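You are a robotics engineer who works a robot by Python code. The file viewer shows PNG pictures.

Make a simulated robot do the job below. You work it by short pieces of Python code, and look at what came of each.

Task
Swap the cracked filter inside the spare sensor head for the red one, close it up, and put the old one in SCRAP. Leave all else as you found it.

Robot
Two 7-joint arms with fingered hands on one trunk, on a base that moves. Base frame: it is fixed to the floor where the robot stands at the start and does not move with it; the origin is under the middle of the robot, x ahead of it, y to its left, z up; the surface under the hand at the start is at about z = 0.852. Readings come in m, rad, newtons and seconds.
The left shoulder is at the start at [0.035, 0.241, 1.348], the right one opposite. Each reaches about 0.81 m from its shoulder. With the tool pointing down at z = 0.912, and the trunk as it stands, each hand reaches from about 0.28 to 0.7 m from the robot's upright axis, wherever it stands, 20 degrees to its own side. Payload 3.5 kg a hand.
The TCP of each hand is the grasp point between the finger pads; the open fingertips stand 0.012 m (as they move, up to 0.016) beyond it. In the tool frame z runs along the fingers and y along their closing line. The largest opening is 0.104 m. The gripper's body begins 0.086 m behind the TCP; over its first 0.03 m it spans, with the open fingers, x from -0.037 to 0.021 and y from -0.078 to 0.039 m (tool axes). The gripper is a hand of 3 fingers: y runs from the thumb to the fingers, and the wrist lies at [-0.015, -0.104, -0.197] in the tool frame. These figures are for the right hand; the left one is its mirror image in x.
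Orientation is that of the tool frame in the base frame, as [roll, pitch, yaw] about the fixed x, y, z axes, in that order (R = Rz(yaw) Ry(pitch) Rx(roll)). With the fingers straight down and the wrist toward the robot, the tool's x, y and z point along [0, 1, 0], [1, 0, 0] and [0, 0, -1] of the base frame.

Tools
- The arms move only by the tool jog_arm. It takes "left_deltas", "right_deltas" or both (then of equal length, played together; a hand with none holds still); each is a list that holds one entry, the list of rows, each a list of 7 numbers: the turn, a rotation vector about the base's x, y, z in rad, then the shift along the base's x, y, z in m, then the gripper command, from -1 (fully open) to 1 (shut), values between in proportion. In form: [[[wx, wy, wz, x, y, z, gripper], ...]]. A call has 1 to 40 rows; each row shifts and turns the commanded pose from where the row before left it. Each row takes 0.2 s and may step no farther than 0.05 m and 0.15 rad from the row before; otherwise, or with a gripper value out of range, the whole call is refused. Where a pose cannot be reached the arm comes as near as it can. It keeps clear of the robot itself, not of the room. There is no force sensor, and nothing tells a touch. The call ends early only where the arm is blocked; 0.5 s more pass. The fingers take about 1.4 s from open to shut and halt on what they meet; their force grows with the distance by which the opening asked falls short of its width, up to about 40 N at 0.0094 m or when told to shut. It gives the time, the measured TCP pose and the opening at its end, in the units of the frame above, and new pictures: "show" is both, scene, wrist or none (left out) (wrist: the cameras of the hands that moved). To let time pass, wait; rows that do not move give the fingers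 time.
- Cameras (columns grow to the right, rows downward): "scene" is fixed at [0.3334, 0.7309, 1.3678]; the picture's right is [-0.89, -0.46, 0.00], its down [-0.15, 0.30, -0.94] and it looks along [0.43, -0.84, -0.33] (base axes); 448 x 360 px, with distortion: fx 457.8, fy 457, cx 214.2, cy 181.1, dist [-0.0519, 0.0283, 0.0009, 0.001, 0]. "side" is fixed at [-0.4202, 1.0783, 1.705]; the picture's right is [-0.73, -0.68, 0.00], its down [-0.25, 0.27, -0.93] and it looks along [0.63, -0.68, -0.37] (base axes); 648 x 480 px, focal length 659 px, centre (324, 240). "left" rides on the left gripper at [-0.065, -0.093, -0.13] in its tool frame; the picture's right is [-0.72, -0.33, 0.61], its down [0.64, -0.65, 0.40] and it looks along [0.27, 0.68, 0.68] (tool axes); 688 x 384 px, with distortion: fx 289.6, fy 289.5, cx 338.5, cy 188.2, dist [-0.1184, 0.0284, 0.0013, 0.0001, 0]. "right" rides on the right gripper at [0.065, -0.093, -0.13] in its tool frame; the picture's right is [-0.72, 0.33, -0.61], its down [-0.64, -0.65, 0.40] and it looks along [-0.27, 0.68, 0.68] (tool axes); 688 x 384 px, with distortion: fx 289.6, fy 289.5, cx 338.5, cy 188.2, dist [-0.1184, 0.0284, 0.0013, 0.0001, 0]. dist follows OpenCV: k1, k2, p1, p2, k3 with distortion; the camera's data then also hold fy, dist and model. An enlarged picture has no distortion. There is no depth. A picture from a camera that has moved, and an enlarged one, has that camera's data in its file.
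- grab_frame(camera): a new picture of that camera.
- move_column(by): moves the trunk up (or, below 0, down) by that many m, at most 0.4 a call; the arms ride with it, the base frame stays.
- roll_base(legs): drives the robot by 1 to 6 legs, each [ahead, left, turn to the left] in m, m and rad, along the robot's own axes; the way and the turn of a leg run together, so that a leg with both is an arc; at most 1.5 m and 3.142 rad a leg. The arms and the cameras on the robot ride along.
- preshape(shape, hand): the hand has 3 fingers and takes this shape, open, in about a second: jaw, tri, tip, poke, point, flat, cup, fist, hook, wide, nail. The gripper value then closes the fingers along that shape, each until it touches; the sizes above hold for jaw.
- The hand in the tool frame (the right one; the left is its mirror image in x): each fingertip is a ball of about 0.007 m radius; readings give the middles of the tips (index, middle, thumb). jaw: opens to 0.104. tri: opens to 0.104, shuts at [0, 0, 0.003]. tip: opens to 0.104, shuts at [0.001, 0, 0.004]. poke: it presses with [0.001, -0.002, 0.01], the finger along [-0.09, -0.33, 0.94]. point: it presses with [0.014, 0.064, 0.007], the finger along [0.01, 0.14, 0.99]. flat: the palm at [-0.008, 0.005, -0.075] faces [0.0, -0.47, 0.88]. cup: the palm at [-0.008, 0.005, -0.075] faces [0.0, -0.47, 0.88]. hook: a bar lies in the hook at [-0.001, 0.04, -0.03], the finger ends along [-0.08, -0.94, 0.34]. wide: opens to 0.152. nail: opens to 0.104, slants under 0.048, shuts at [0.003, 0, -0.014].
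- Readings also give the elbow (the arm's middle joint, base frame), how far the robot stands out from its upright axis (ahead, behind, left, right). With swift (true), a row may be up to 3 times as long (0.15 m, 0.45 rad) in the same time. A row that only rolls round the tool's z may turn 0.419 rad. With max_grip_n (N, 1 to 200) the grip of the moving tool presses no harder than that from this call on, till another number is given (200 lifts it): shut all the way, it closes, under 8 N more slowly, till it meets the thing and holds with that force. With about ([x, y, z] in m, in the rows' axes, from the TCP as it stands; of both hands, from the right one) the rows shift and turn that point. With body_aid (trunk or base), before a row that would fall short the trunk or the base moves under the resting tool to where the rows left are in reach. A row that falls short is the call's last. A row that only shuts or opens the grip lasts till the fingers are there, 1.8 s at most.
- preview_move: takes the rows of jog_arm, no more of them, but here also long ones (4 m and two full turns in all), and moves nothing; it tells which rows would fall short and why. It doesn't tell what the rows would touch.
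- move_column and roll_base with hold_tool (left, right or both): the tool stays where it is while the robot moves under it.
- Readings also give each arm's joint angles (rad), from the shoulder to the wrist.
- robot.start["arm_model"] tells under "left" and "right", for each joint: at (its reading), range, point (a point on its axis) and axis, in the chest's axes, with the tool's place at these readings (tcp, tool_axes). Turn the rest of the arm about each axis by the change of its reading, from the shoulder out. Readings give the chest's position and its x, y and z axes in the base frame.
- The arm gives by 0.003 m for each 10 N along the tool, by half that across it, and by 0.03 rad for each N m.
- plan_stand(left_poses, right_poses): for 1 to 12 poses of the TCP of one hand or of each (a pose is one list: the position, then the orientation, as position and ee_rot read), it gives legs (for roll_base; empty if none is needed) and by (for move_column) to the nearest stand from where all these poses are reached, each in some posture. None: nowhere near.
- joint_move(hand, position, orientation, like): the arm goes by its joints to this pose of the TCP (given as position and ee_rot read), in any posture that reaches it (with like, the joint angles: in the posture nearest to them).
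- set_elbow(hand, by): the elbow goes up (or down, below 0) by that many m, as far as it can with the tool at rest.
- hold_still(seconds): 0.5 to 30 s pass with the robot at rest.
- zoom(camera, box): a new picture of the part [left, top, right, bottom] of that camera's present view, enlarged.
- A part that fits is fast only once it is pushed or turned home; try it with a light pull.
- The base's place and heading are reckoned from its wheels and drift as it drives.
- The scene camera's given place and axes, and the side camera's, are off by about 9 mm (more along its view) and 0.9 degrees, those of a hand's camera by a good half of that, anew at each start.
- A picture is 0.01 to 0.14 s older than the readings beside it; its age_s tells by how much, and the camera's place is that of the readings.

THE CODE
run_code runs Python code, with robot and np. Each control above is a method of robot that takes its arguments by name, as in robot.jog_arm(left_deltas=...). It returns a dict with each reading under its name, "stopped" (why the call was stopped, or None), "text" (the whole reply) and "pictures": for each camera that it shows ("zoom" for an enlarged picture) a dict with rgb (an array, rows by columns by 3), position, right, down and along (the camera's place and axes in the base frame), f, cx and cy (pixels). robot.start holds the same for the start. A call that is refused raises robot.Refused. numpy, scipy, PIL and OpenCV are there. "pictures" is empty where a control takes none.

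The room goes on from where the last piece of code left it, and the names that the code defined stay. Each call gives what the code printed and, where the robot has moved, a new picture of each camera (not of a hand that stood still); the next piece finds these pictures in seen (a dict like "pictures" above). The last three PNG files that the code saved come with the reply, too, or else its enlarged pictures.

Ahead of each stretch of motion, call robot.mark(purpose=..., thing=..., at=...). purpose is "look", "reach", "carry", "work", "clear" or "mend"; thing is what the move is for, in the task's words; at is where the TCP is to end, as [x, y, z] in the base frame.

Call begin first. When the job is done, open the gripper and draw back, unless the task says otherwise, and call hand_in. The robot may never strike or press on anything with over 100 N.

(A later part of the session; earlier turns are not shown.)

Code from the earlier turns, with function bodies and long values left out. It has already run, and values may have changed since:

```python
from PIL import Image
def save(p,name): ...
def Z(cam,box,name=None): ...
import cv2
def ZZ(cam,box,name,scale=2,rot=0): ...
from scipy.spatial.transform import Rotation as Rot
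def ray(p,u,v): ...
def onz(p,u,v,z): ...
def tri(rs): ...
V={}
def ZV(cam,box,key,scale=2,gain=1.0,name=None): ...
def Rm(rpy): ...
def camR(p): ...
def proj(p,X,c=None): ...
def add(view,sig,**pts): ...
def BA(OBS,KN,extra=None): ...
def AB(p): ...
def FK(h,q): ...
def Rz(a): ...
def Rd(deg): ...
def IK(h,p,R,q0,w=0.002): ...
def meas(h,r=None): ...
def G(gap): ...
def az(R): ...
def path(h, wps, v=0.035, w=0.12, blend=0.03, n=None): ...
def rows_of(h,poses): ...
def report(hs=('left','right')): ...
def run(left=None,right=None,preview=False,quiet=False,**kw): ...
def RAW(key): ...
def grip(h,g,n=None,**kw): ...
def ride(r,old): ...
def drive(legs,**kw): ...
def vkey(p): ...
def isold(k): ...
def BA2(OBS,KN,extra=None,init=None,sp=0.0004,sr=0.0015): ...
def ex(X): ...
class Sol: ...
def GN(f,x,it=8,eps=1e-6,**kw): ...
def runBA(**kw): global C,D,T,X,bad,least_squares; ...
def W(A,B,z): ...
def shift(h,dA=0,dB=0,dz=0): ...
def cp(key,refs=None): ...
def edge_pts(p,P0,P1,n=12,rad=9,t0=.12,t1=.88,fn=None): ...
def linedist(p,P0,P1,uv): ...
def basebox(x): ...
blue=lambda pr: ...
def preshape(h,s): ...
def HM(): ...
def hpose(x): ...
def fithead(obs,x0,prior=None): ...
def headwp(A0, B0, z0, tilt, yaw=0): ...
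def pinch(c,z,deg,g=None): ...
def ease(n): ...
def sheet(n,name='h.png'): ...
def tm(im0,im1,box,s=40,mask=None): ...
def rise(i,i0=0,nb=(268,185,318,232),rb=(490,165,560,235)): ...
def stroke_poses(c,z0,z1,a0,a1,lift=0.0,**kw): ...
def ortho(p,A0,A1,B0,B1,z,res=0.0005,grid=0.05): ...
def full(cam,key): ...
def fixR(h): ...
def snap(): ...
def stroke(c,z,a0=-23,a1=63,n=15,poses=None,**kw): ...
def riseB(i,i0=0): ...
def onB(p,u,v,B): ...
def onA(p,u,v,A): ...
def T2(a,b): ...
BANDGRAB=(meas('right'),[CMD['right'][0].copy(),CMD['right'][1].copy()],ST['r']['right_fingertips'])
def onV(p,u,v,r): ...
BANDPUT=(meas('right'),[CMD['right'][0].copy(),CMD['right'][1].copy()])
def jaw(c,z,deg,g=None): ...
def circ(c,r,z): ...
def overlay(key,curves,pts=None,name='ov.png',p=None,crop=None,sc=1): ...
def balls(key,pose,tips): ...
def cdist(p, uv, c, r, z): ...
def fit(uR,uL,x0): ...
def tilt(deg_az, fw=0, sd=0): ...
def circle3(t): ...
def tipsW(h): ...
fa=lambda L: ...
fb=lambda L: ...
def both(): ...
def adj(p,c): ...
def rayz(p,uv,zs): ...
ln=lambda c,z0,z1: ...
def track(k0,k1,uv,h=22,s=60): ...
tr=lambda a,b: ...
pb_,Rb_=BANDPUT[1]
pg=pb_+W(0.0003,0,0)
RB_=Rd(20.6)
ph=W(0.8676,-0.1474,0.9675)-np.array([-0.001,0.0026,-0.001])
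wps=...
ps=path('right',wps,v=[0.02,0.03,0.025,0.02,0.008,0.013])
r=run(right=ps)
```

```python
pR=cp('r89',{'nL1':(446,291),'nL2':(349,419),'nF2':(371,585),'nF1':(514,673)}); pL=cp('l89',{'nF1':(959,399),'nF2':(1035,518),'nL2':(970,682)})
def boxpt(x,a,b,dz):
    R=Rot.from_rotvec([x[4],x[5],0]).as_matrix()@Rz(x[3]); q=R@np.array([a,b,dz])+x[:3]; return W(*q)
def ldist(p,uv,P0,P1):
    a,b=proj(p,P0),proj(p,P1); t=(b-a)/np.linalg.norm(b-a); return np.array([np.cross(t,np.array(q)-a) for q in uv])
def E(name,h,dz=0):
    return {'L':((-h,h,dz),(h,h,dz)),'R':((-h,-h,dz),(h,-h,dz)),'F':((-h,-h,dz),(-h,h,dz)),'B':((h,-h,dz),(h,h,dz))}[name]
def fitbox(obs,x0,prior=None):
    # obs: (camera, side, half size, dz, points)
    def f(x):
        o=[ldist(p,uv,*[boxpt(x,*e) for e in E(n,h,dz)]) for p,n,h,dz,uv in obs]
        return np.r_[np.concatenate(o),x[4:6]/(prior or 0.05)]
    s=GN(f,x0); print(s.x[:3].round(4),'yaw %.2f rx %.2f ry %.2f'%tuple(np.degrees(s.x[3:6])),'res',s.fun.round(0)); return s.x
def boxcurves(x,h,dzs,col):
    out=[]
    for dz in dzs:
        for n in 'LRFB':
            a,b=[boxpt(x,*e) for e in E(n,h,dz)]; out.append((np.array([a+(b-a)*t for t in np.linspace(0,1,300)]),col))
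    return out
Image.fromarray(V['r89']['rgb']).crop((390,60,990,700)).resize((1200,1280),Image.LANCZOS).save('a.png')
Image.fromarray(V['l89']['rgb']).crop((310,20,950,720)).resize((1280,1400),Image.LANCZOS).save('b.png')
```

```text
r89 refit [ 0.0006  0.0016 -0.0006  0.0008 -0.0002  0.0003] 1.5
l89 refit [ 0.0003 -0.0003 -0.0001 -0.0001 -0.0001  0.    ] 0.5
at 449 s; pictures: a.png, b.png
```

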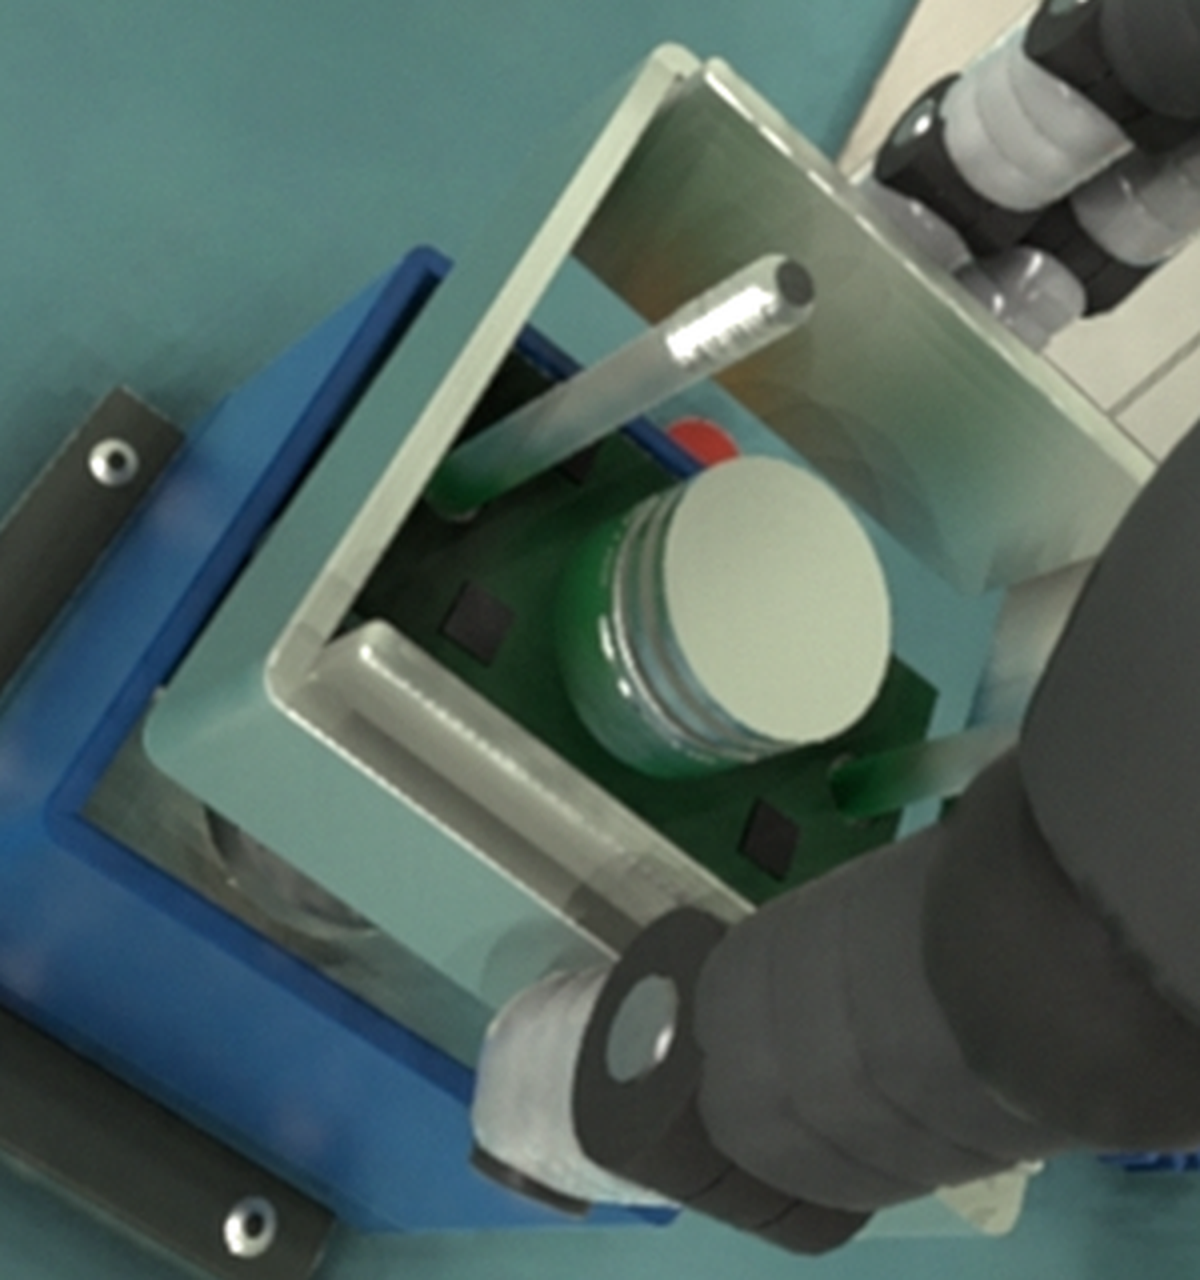

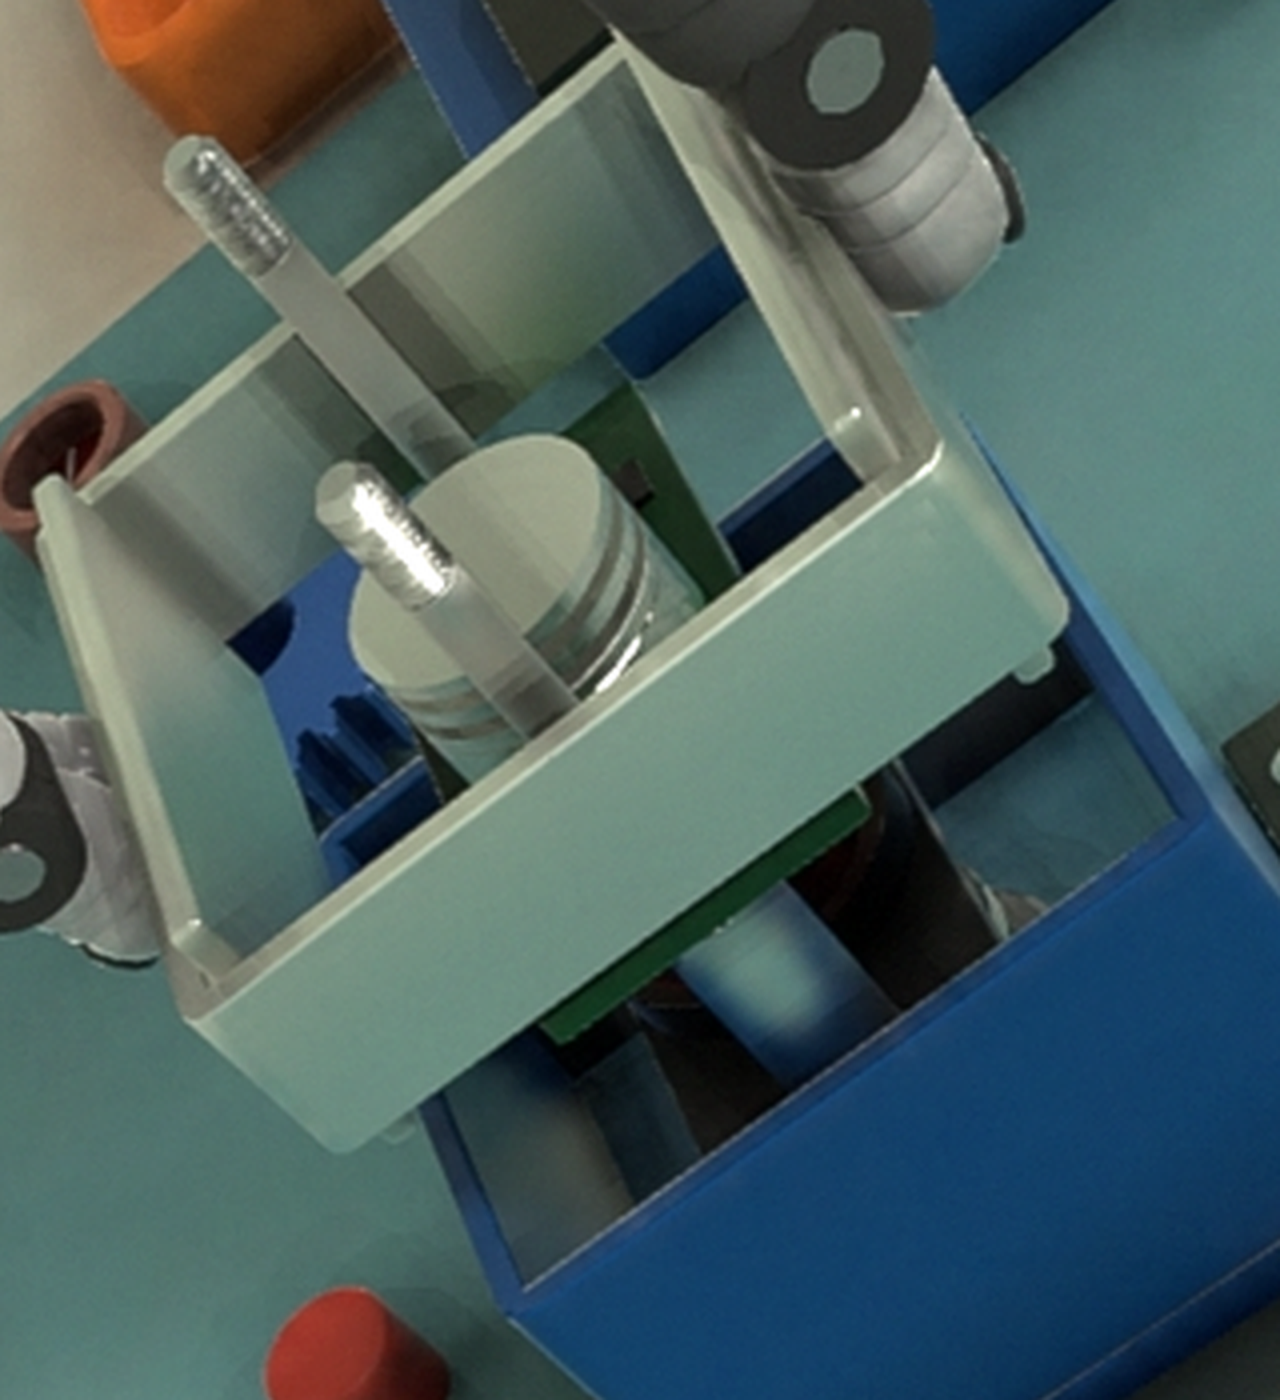

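```python
fa=lambda L:[(390+u/2,60+v/2) for u,v in L]; fb=lambda L:[(310+u/2,20+v/2) for u,v in L]
ho,hi=0.038,0.0352
band=[(pR,'L',ho,0,fa([(268,665),(400,457),(520,268),(650,55)])),(pR,'L',hi,0,fa([(355,600),(480,400),(600,205),(660,110)])),
      (pR,'F',ho,0,fa([(285,712),(450,838),(610,960)])),(pR,'L',ho,-0.023,fa([(148,722),(300,492),(445,275)])),(pR,'F',ho,-0.023,fa([(160,770),(330,895),(490,1010)])),
      (pL,'L',ho,0,fb([(215,1020),(560,757),(920,480)])),(pL,'L',hi,0,fb([(230,972),(560,718),(860,488)])),(pL,'L',ho,-0.023,fb([(355,1150),(700,897),(1055,640)])),
      (pL,'R',ho,0,fb([(85,482),(280,322),(470,162),(605,45)])),(pL,'R',hi,0,fb([(100,500),(290,342),(480,180),(615,68)])),(pL,'R',hi,-0.023,fb([(232,637),(345,552),(610,337),(718,250)])),
      (pL,'B',ho,0,fb([(40,560),(110,770),(180,995)]))]
xb=fitbox(band,[0.866,-0.148,0.974,0.01,0,0])
shell=[(pR,'L',ho,0,fa([(50,803),(230,530),(410,255)])),(pR,'L',hi,0,fa([(85,810),(165,690),(300,480),(432,278)])),(pR,'F',ho,0,fa([(65,850),(260,975),(465,1108)])),(pR,'F',hi,0,fa([(90,822),(280,945),(470,1068)])),
       (pL,'L',hi,0,fb([(535,1283),(850,1055),(1175,820)])),(pL,'L',ho,0,fb([(540,1305),(860,1073),(1195,832)])),(pL,'F',hi,0,fb([(1075,650),(1175,812)])),(pL,'F',ho,0,fb([(1080,610),(1208,810)])),(pL,'B',ho,0,fb([(420,1115),(498,1300)])),(pL,'B',hi,0,fb([(445,1100),(520,1275)])),(pL,'R',ho,0,fb([(335,828),(415,760),(722,520),(825,440)]))]
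xs=fitbox(shell,[0.867,-0.148,0.9215,0.01,0,0],prior=0.005)
cv=boxcurves(xb,ho,[0,-0.023],'yellow')+boxcurves(xs,ho,[0],'red')
overlay('r89',cv,name='ovr.png',crop=(390,60,990,700),sc=2,p=pR); overlay('l89',cv,name='ovl.png',crop=(310,20,950,720),sc=2,p=pL)
```

```text
[ 0.8647 -0.146   0.9736] yaw -0.35 rx -0.25 ry -0.11 res [-0.  0.  0. -1.  0.  2.  2.  3.  0. -2. -5. -2. -2. -2.  2. -1. -2. -5. -4. -2. -1.  0.  2.  1.  3.  3.  0. -1.  0.  2. -4. -3. -1. -1.  2. -0.  1.  2.  5.
  5.  7. -0. -0.]
[ 0.8664 -0.1481  0.9212] yaw 0.85 rx -0.65 ry -0.25 res [-1. -1. -1. -0.  1.  1.  2. -2. -2. -4. -0. -0. -1. -2. -1.  1. -2.  0.  1. -2. -1.  2.  1.  8.  8.  7.  7. -1.  1.  1.  1. -2. -1.]
at 449 s; pictures: ovr.png, ovl.png
```

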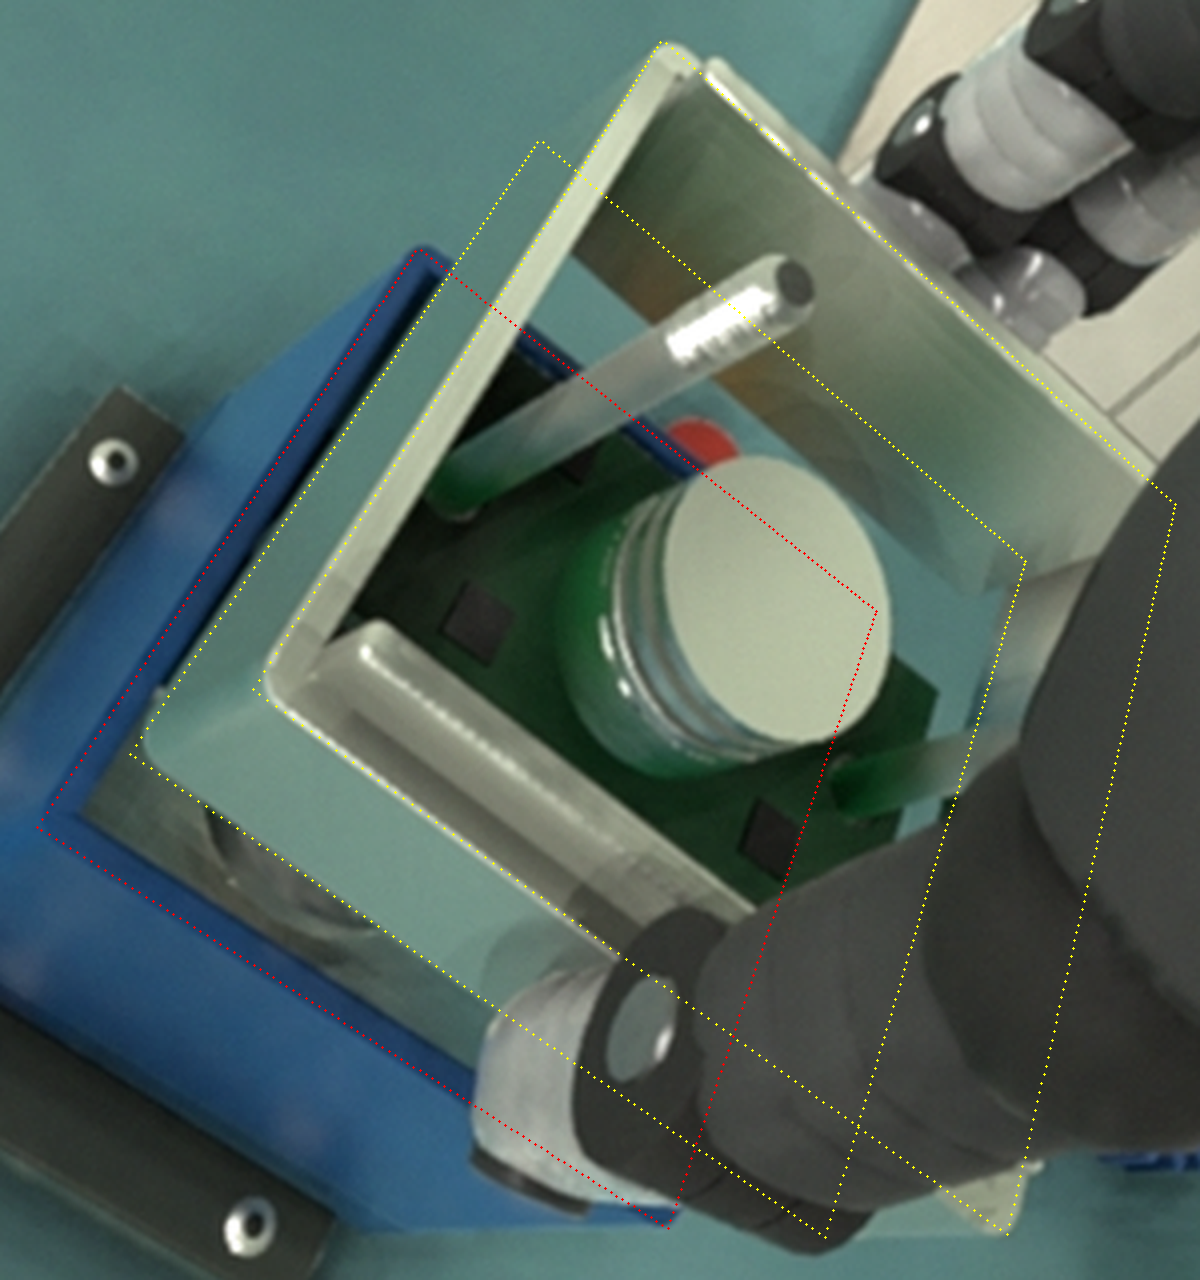

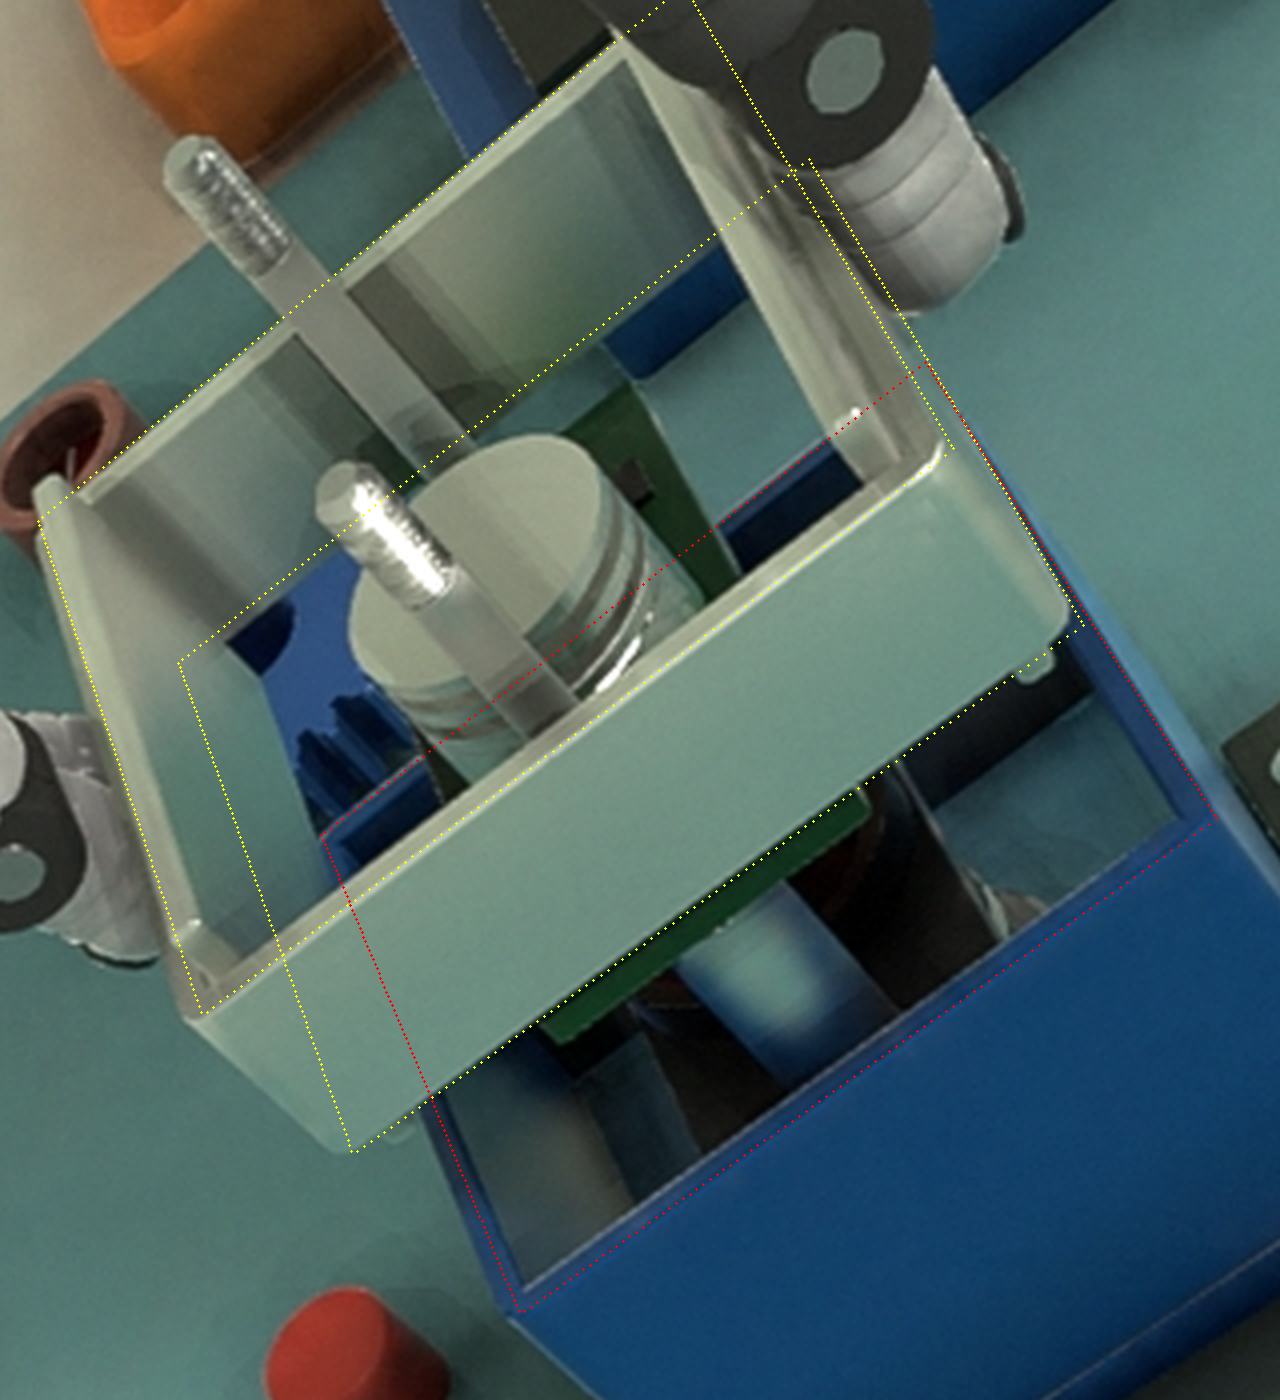

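```python
r=run(right=path('right',[(shift('right',0.0017,-0.0021,-0.003),Rd(21.8),None)],v=0.003))
ZV('right',[190,140,440,370],'r90',2,1.4)
ZV('left',[335,60,435,160],'l90',2,1.6)
def snapedges(p,x,n,h,dz,ts,rad=7):
    a,b=[boxpt(x,*e) for e in E(n,h,dz)]; return edge_pts(p,a,b,n=6,rad=rad,t0=ts[0],t1=ts[1])
def retrack(obs,k0s,k1s,pOld,pNew):
    out=[]
    for p,n,h,dz,uv in obs:
        i=0 if p is pOld[0] else 1
        a,b=[cv2.GaussianBlur(np.asarray(V[k]['rgb']).astype(np.float32),(0,0),1) for k in (k0s[i],k1s[i])]
        uv=np.array(uv); d=uv[-1]-uv[0]; d/=np.linalg.norm(d); nn=np.array([-d[1],d[0]]); new=[]
        for c in uv:
            def prof(im,s):
                return sum(cv2.remap(im,*[(c+e*d+s[:,None]*nn-.5).astype(np.float32)[None,:,j] for j in (0,1)],cv2.INTER_LINEAR)[0] for e in(-3,0,3))
            g0=np.gradient(prof(a,np.arange(-7,7.1,.5)),axis=0); best=None
            sh=np.arange(-45,45.1,.5); g1=np.gradient(prof(b,np.arange(-52,52.1,.5)),axis=0)
            sc=[np.sum(g0*g1[j:j+len(g0)])/(np.linalg.norm(g0)*np.linalg.norm(g1[j:j+len(g0)])+50) for j in range(len(sh))]
            new.append((c,nn,np.array(sc),sh))
        tot=sum(x[2] for x in new); s0=sh[tot.argmax()]
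        out.append((pNew[i],n,h,dz,[c+nn*sh[np.where(np.abs(sh-s0)<4,sc,-9).argmax()] for c,nn,sc,sh in new]))
    return out
pO=(pR,pL)
pR=cp('r90',{n:track('r89','r90',uv,h=16) for n,uv in {'nL1':(446,291),'nL2':(349,419),'nF2':(371,585),'nF1':(514,673)}.items()}); pL=cp('l90',{n:track('l89','l90',uv) for n,uv in {'nF1':(959,399),'nF2':(1035,518),'nL2':(970,682)}.items()})
xb2=fitbox(retrack(band,('r89','l89'),('r90','l90'),pO,(pR,pL)),xb)
xs2=fitbox(retrack(shell,('r89','l89'),('r90','l90'),pO,(pR,pL)),xs,prior=0.005)
cv=boxcurves(xb2,ho,[0,-0.023],'yellow')+boxcurves(xs2,ho,[0],'red')
overlay('r90',cv,name='ovr.png',crop=(390,60,990,700),sc=1,p=pR); overlay('l90',cv,name='ovl.png',crop=(310,20,950,720),sc=1,p=pL)
```

```text
right pos [0.8678 0.1574 0.9643] room [ 0.8693 -0.1489  0.9643] az 21.3 err mm [-1.2  3.2 -1.2] mrad [-3. -1. -9.] gap 0.0729 q [ 0.47  0.41 -0.81  1.92  0.12 -1.47  0.84]
t 450.0 stopped None chest [0.4183, 0.1178, 1.3493]
r90 refit [-0.0008  0.0005 -0.0008  0.0003  0.0005  0.    ] 0.9
l90 refit [ 0.0003 -0.0003 -0.0001 -0.0001 -0.0001  0.    ] 0.5
[ 0.8654 -0.1473  0.9746] yaw 1.05 rx 0.89 ry -1.34 res [-32. -30. -31. -32.   1.   2.   1.   1.   2.  -1.  -1.   3.   0.   0.   1.  -3.  -2.   3.   1.   5. -19. -21. -16.  23.  24.  23.  -1.  -7.  -2.   2. -25.
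 -22. -18. -18.  20.  19.  20.  20.   2.   1.   2.   0.  -0.]
[ 0.8677 -0.1528  0.9172] yaw 1.03 rx -1.35 ry -0.16 res [-9. -6. -6. 23. 26. 26. 22.  0. -1. -2.  2.  1. -0. -1. -1. -0. -2. -0. -0. -8. -6. -4. -5.  9.  9.  7.  8. -1.  1.  0.  0. -5. -1.]
at 450 s; pictures: scene, side, l90.png, ovr.png, ovl.png
```

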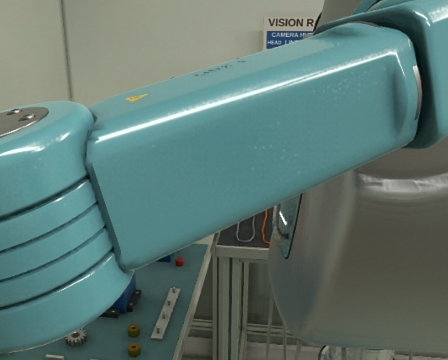

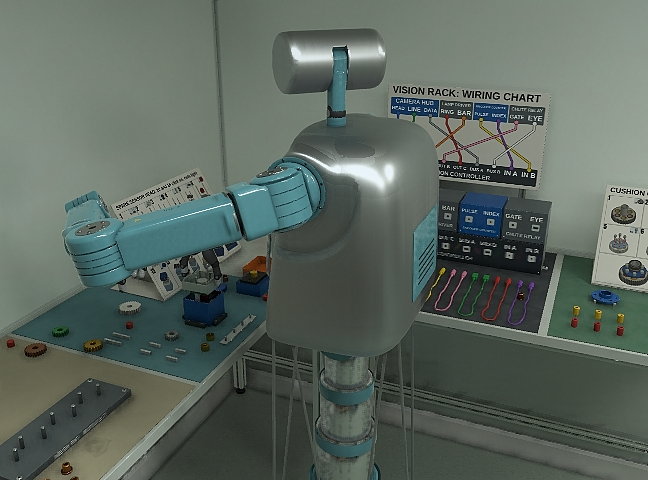

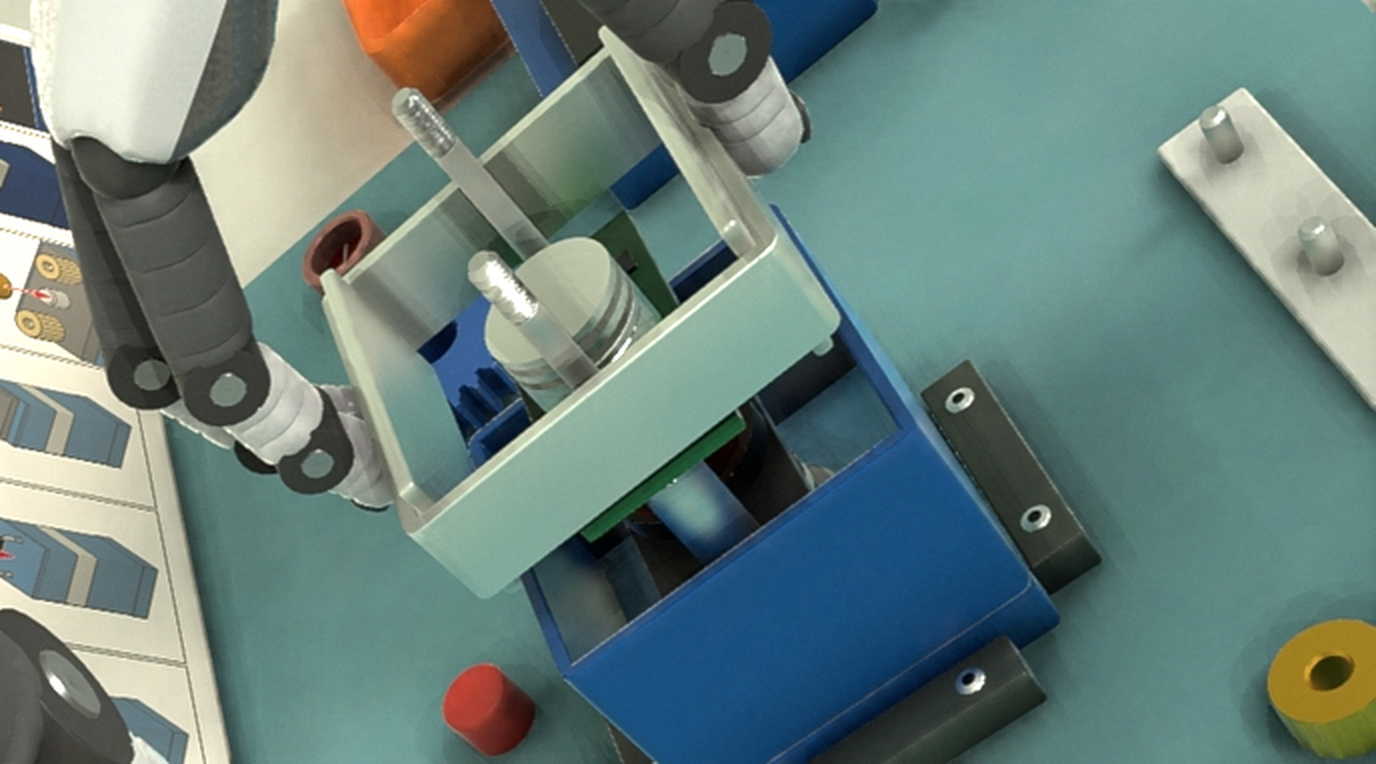

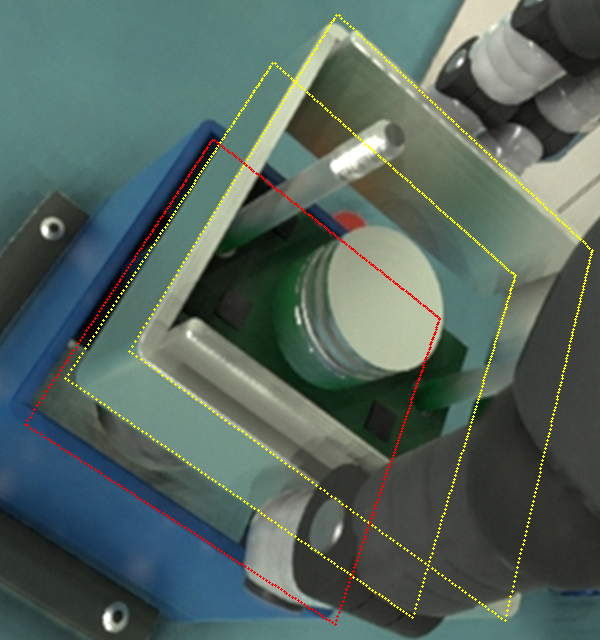

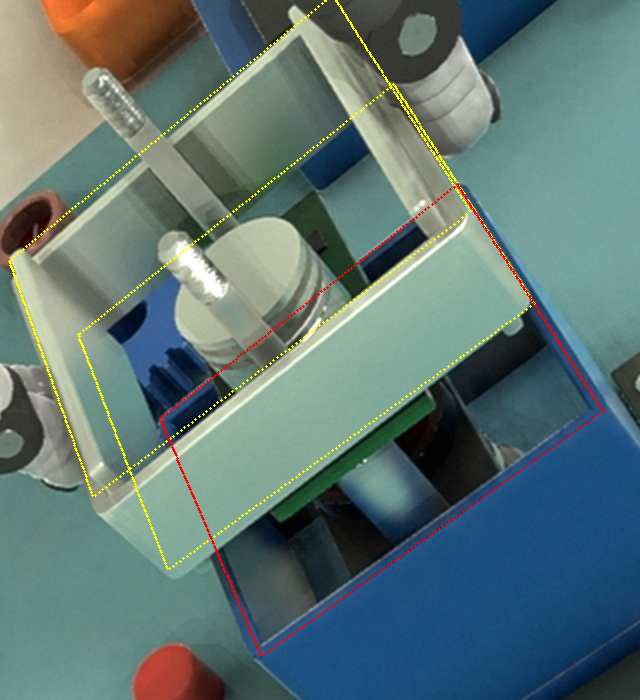

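```python
feats=[((573,385),(737,227)),((745,97),(407,483)),((527,402),(777,250)),((722,86),(408,527))]
def tri2(pr,pl,a,b): return AB(tri([ray(pr,*a),ray(pl,*b)])[0])
def feat_motion(kr0,kl0,p0,kr1,kl1,p1,feats,s=25,h=14):
    A0=np.array([tri2(*p0,a,b) for a,b in feats]); A1=np.array([tri2(*p1,track(kr0,kr1,a,h,s),track(kl0,kl1,b,h,s)) for a,b in feats]); return A0,A1
A0,A1=feat_motion('r89','l89',pO,'r90','l90',(pR,pL),feats)
print(A0.round(4)); print(((A1-A0)*1000).round(1))
def rigid2(A0,A1,c):
    s=GN(lambda x:((A0-c)@Rz(x[3]).T+c+x[:3]-A1).ravel()*1000,np.zeros(4)); return c+s.x[:3],np.degrees(s.x[3])
c,dy=rigid2(A0,A1,xb[:3]); print(c.round(4),np.degrees(xb[3])+dy)
```

```text
[[ 0.8315 -0.1117  0.979 ]
 [ 0.8991 -0.1128  0.9781]
 [ 0.8286 -0.109   0.9726]
 [ 0.9034 -0.1095  0.9726]]
[[ 0.7 -3.3 -1.2]
 [ 0.4 -0.7 -1.2]
 [ 0.4 -3.4 -1.1]
 [ 0.3 -0.7 -1.3]]
[ 0.8665 -0.148   0.9724] 1.7669479184731687
at 450 s; pictures: none, as the robot has not moved
```

```python
r=run(right=path('right',[(shift('right',0,0,-0.003),Rd(20.8),None),(shift('right',0,0,-0.0085),None,None)],v=0.002))
ZV('right',[190,140,440,370],'r91',2,1.4)
ZV('left',[335,60,435,160],'l91',2,1.6)
SR={'nL1':(446,291),'nL2':(349,419),'nF2':(371,585),'nF1':(514,673)}; SL={'nF1':(959,399),'nF2':(1035,518),'nL2':(970,682)}
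def cams(kr,kl,kr0='r89',kl0='l89',s=60): return (cp(kr,{n:track(kr0,kr,uv,h=16,s=s) for n,uv in SR.items()}),cp(kl,{n:track(kl0,kl,uv) for n,uv in SL.items()}))
p1=cams('r91','l91')
A0,A1=feat_motion('r89','l89',pO,'r91','l91',p1,feats,s=70); print(((A1-A0)*1000).round(1))
c,dy=rigid2(A0,A1,xb[:3]); print(c.round(4),np.degrees(xb[3])+dy)
```

```text
right pos [0.8683 0.1568 0.9564] room [ 0.8696 -0.1496  0.9564] az 20.9 err mm [-0.7  2.6 -0.6] mrad [-3.  2.  2.] gap 0.0729 q [ 0.46  0.4  -0.81  1.9   0.1  -1.45  0.85]
t 451.3 stopped None chest [0.4182, 0.1178, 1.3493]
r91 refit [ 0.0005  0.0004 -0.0001  0.0002 -0.0002  0.0001] 0.4
l91 refit [ 0.0003 -0.0003 -0.0001 -0.0001 -0.0001  0.    ] 0.5
[[  0.6  -3.5  -9.7]
 [  0.6  -1.7 -10.1]
 [  0.5  -3.7  -9.8]
 [  0.5  -1.7 -10.1]]
[ 0.8662 -0.1486  0.9637] 1.1944230266620484
at 451 s; pictures: scene, right, side, r91.png, l91.png
```

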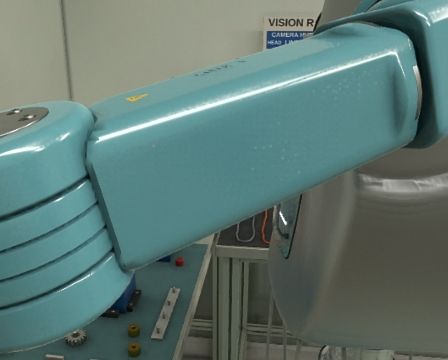

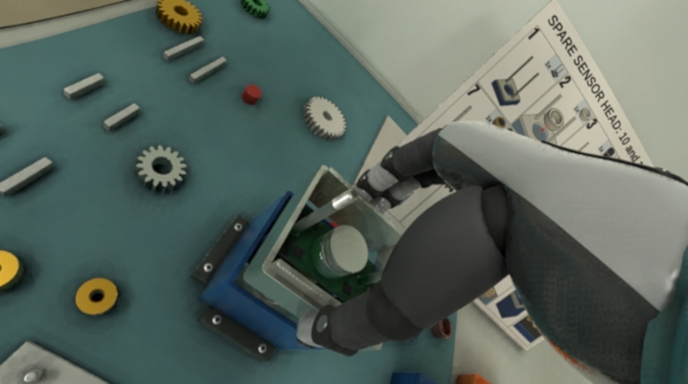

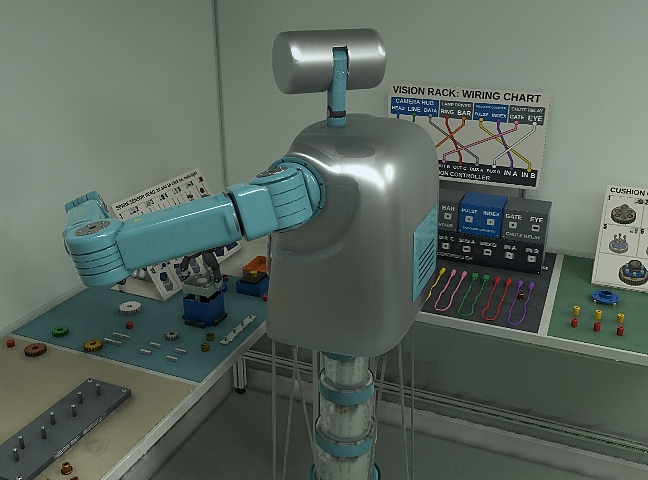

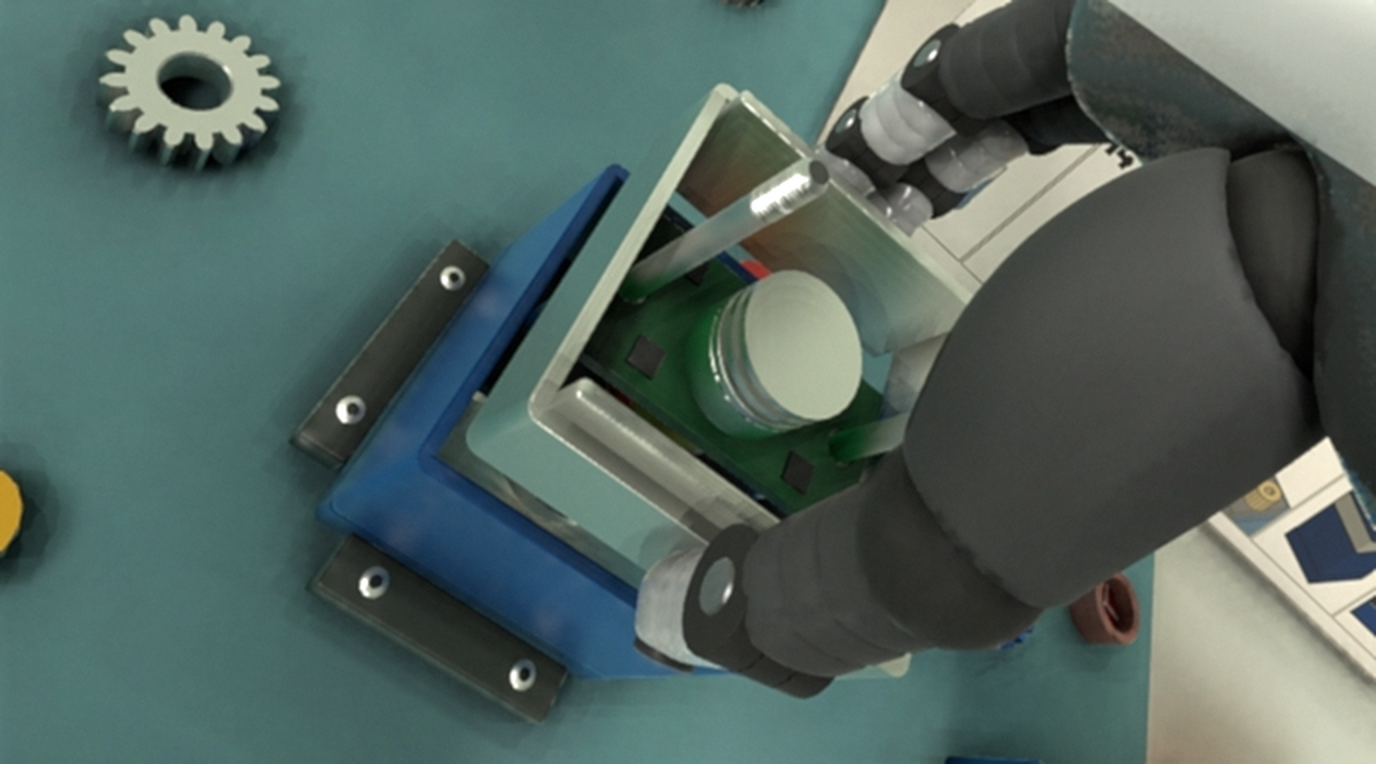

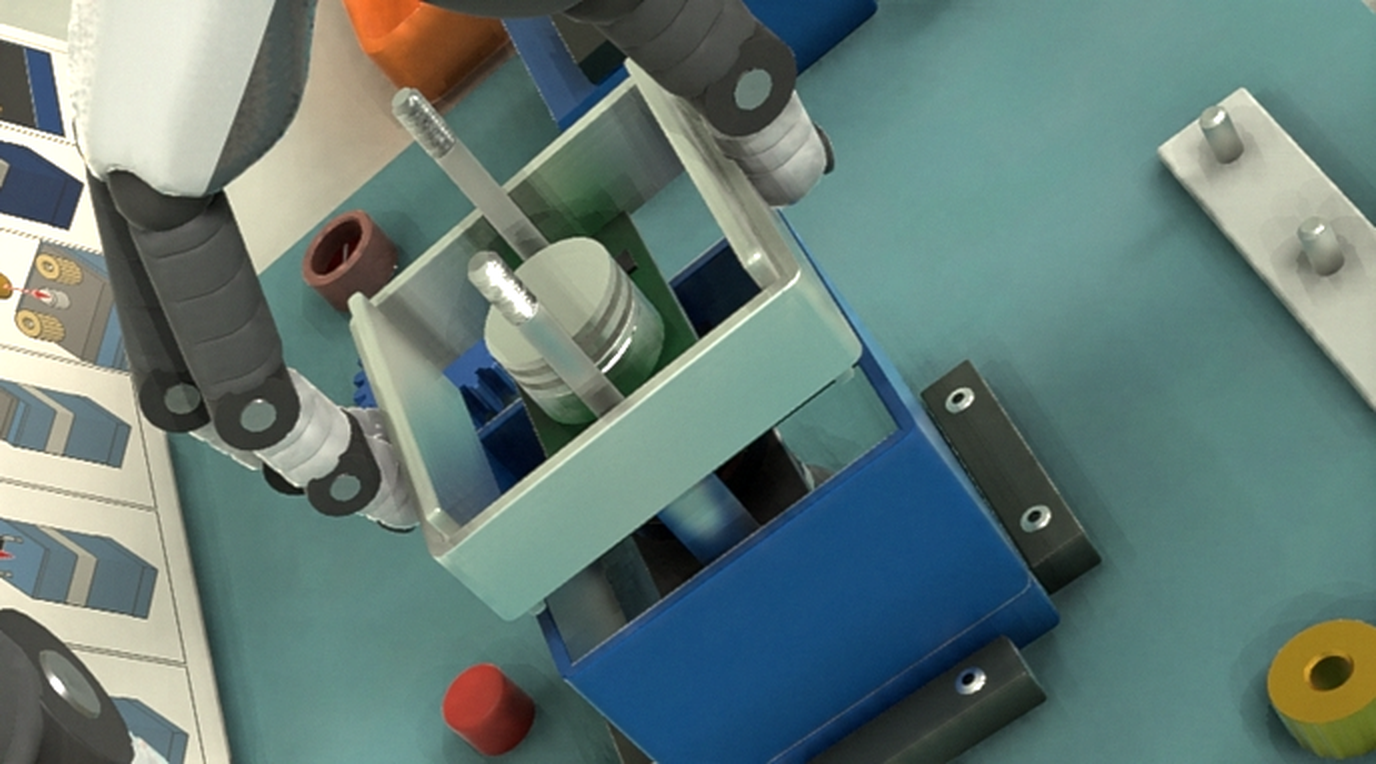

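```python
r=run(right=path('right',[(shift('right',0.0002,0.0003,-0.0115),None,None)],v=0.004))
ZV('right',[190,140,440,370],'r92',2,1.4)
ZV('left',[335,60,435,160],'l92',2,1.6)
p1=cams('r92','l92')
A0,A1=feat_motion('r89','l89',pO,'r92','l92',p1,feats,s=110); print(((A1-A0)*1000).round(1))
c,dy=rigid2(A0,A1,xb[:3]); print(c.round(4),np.degrees(xb[3])+dy)
ZV('left',[372,108,412,142],'l92z',2,1.8)
```

```text
right pos [0.8697 0.1572 0.9452] room [ 0.871  -0.1497  0.9452] az 20.9 err mm [ 0.6  2.6 -0.3] mrad [-2. -0.  2.] gap 0.0729 q [ 0.44  0.4  -0.82  1.87  0.09 -1.41  0.86]
t 452.8 stopped None chest [0.4182, 0.1178, 1.3493]
r92 refit [-0.0003 -0.0011  0.0001 -0.0005  0.0002 -0.0001] 1.0
l92 refit [ 0.0003 -0.0003 -0.0001 -0.0001 -0.0001  0.    ] 0.6
[[  1.3  -3.3 -20.5]
 [  1.4  -1.5 -20.8]
 [  1.2  -3.5 -20.8]
 [  1.   -1.3 -20.5]]
[ 0.8669 -0.1484  0.953 ] 1.3050484959365332
at 453 s; pictures: scene, right, side, r92.png, l92.png, l92z.png
```

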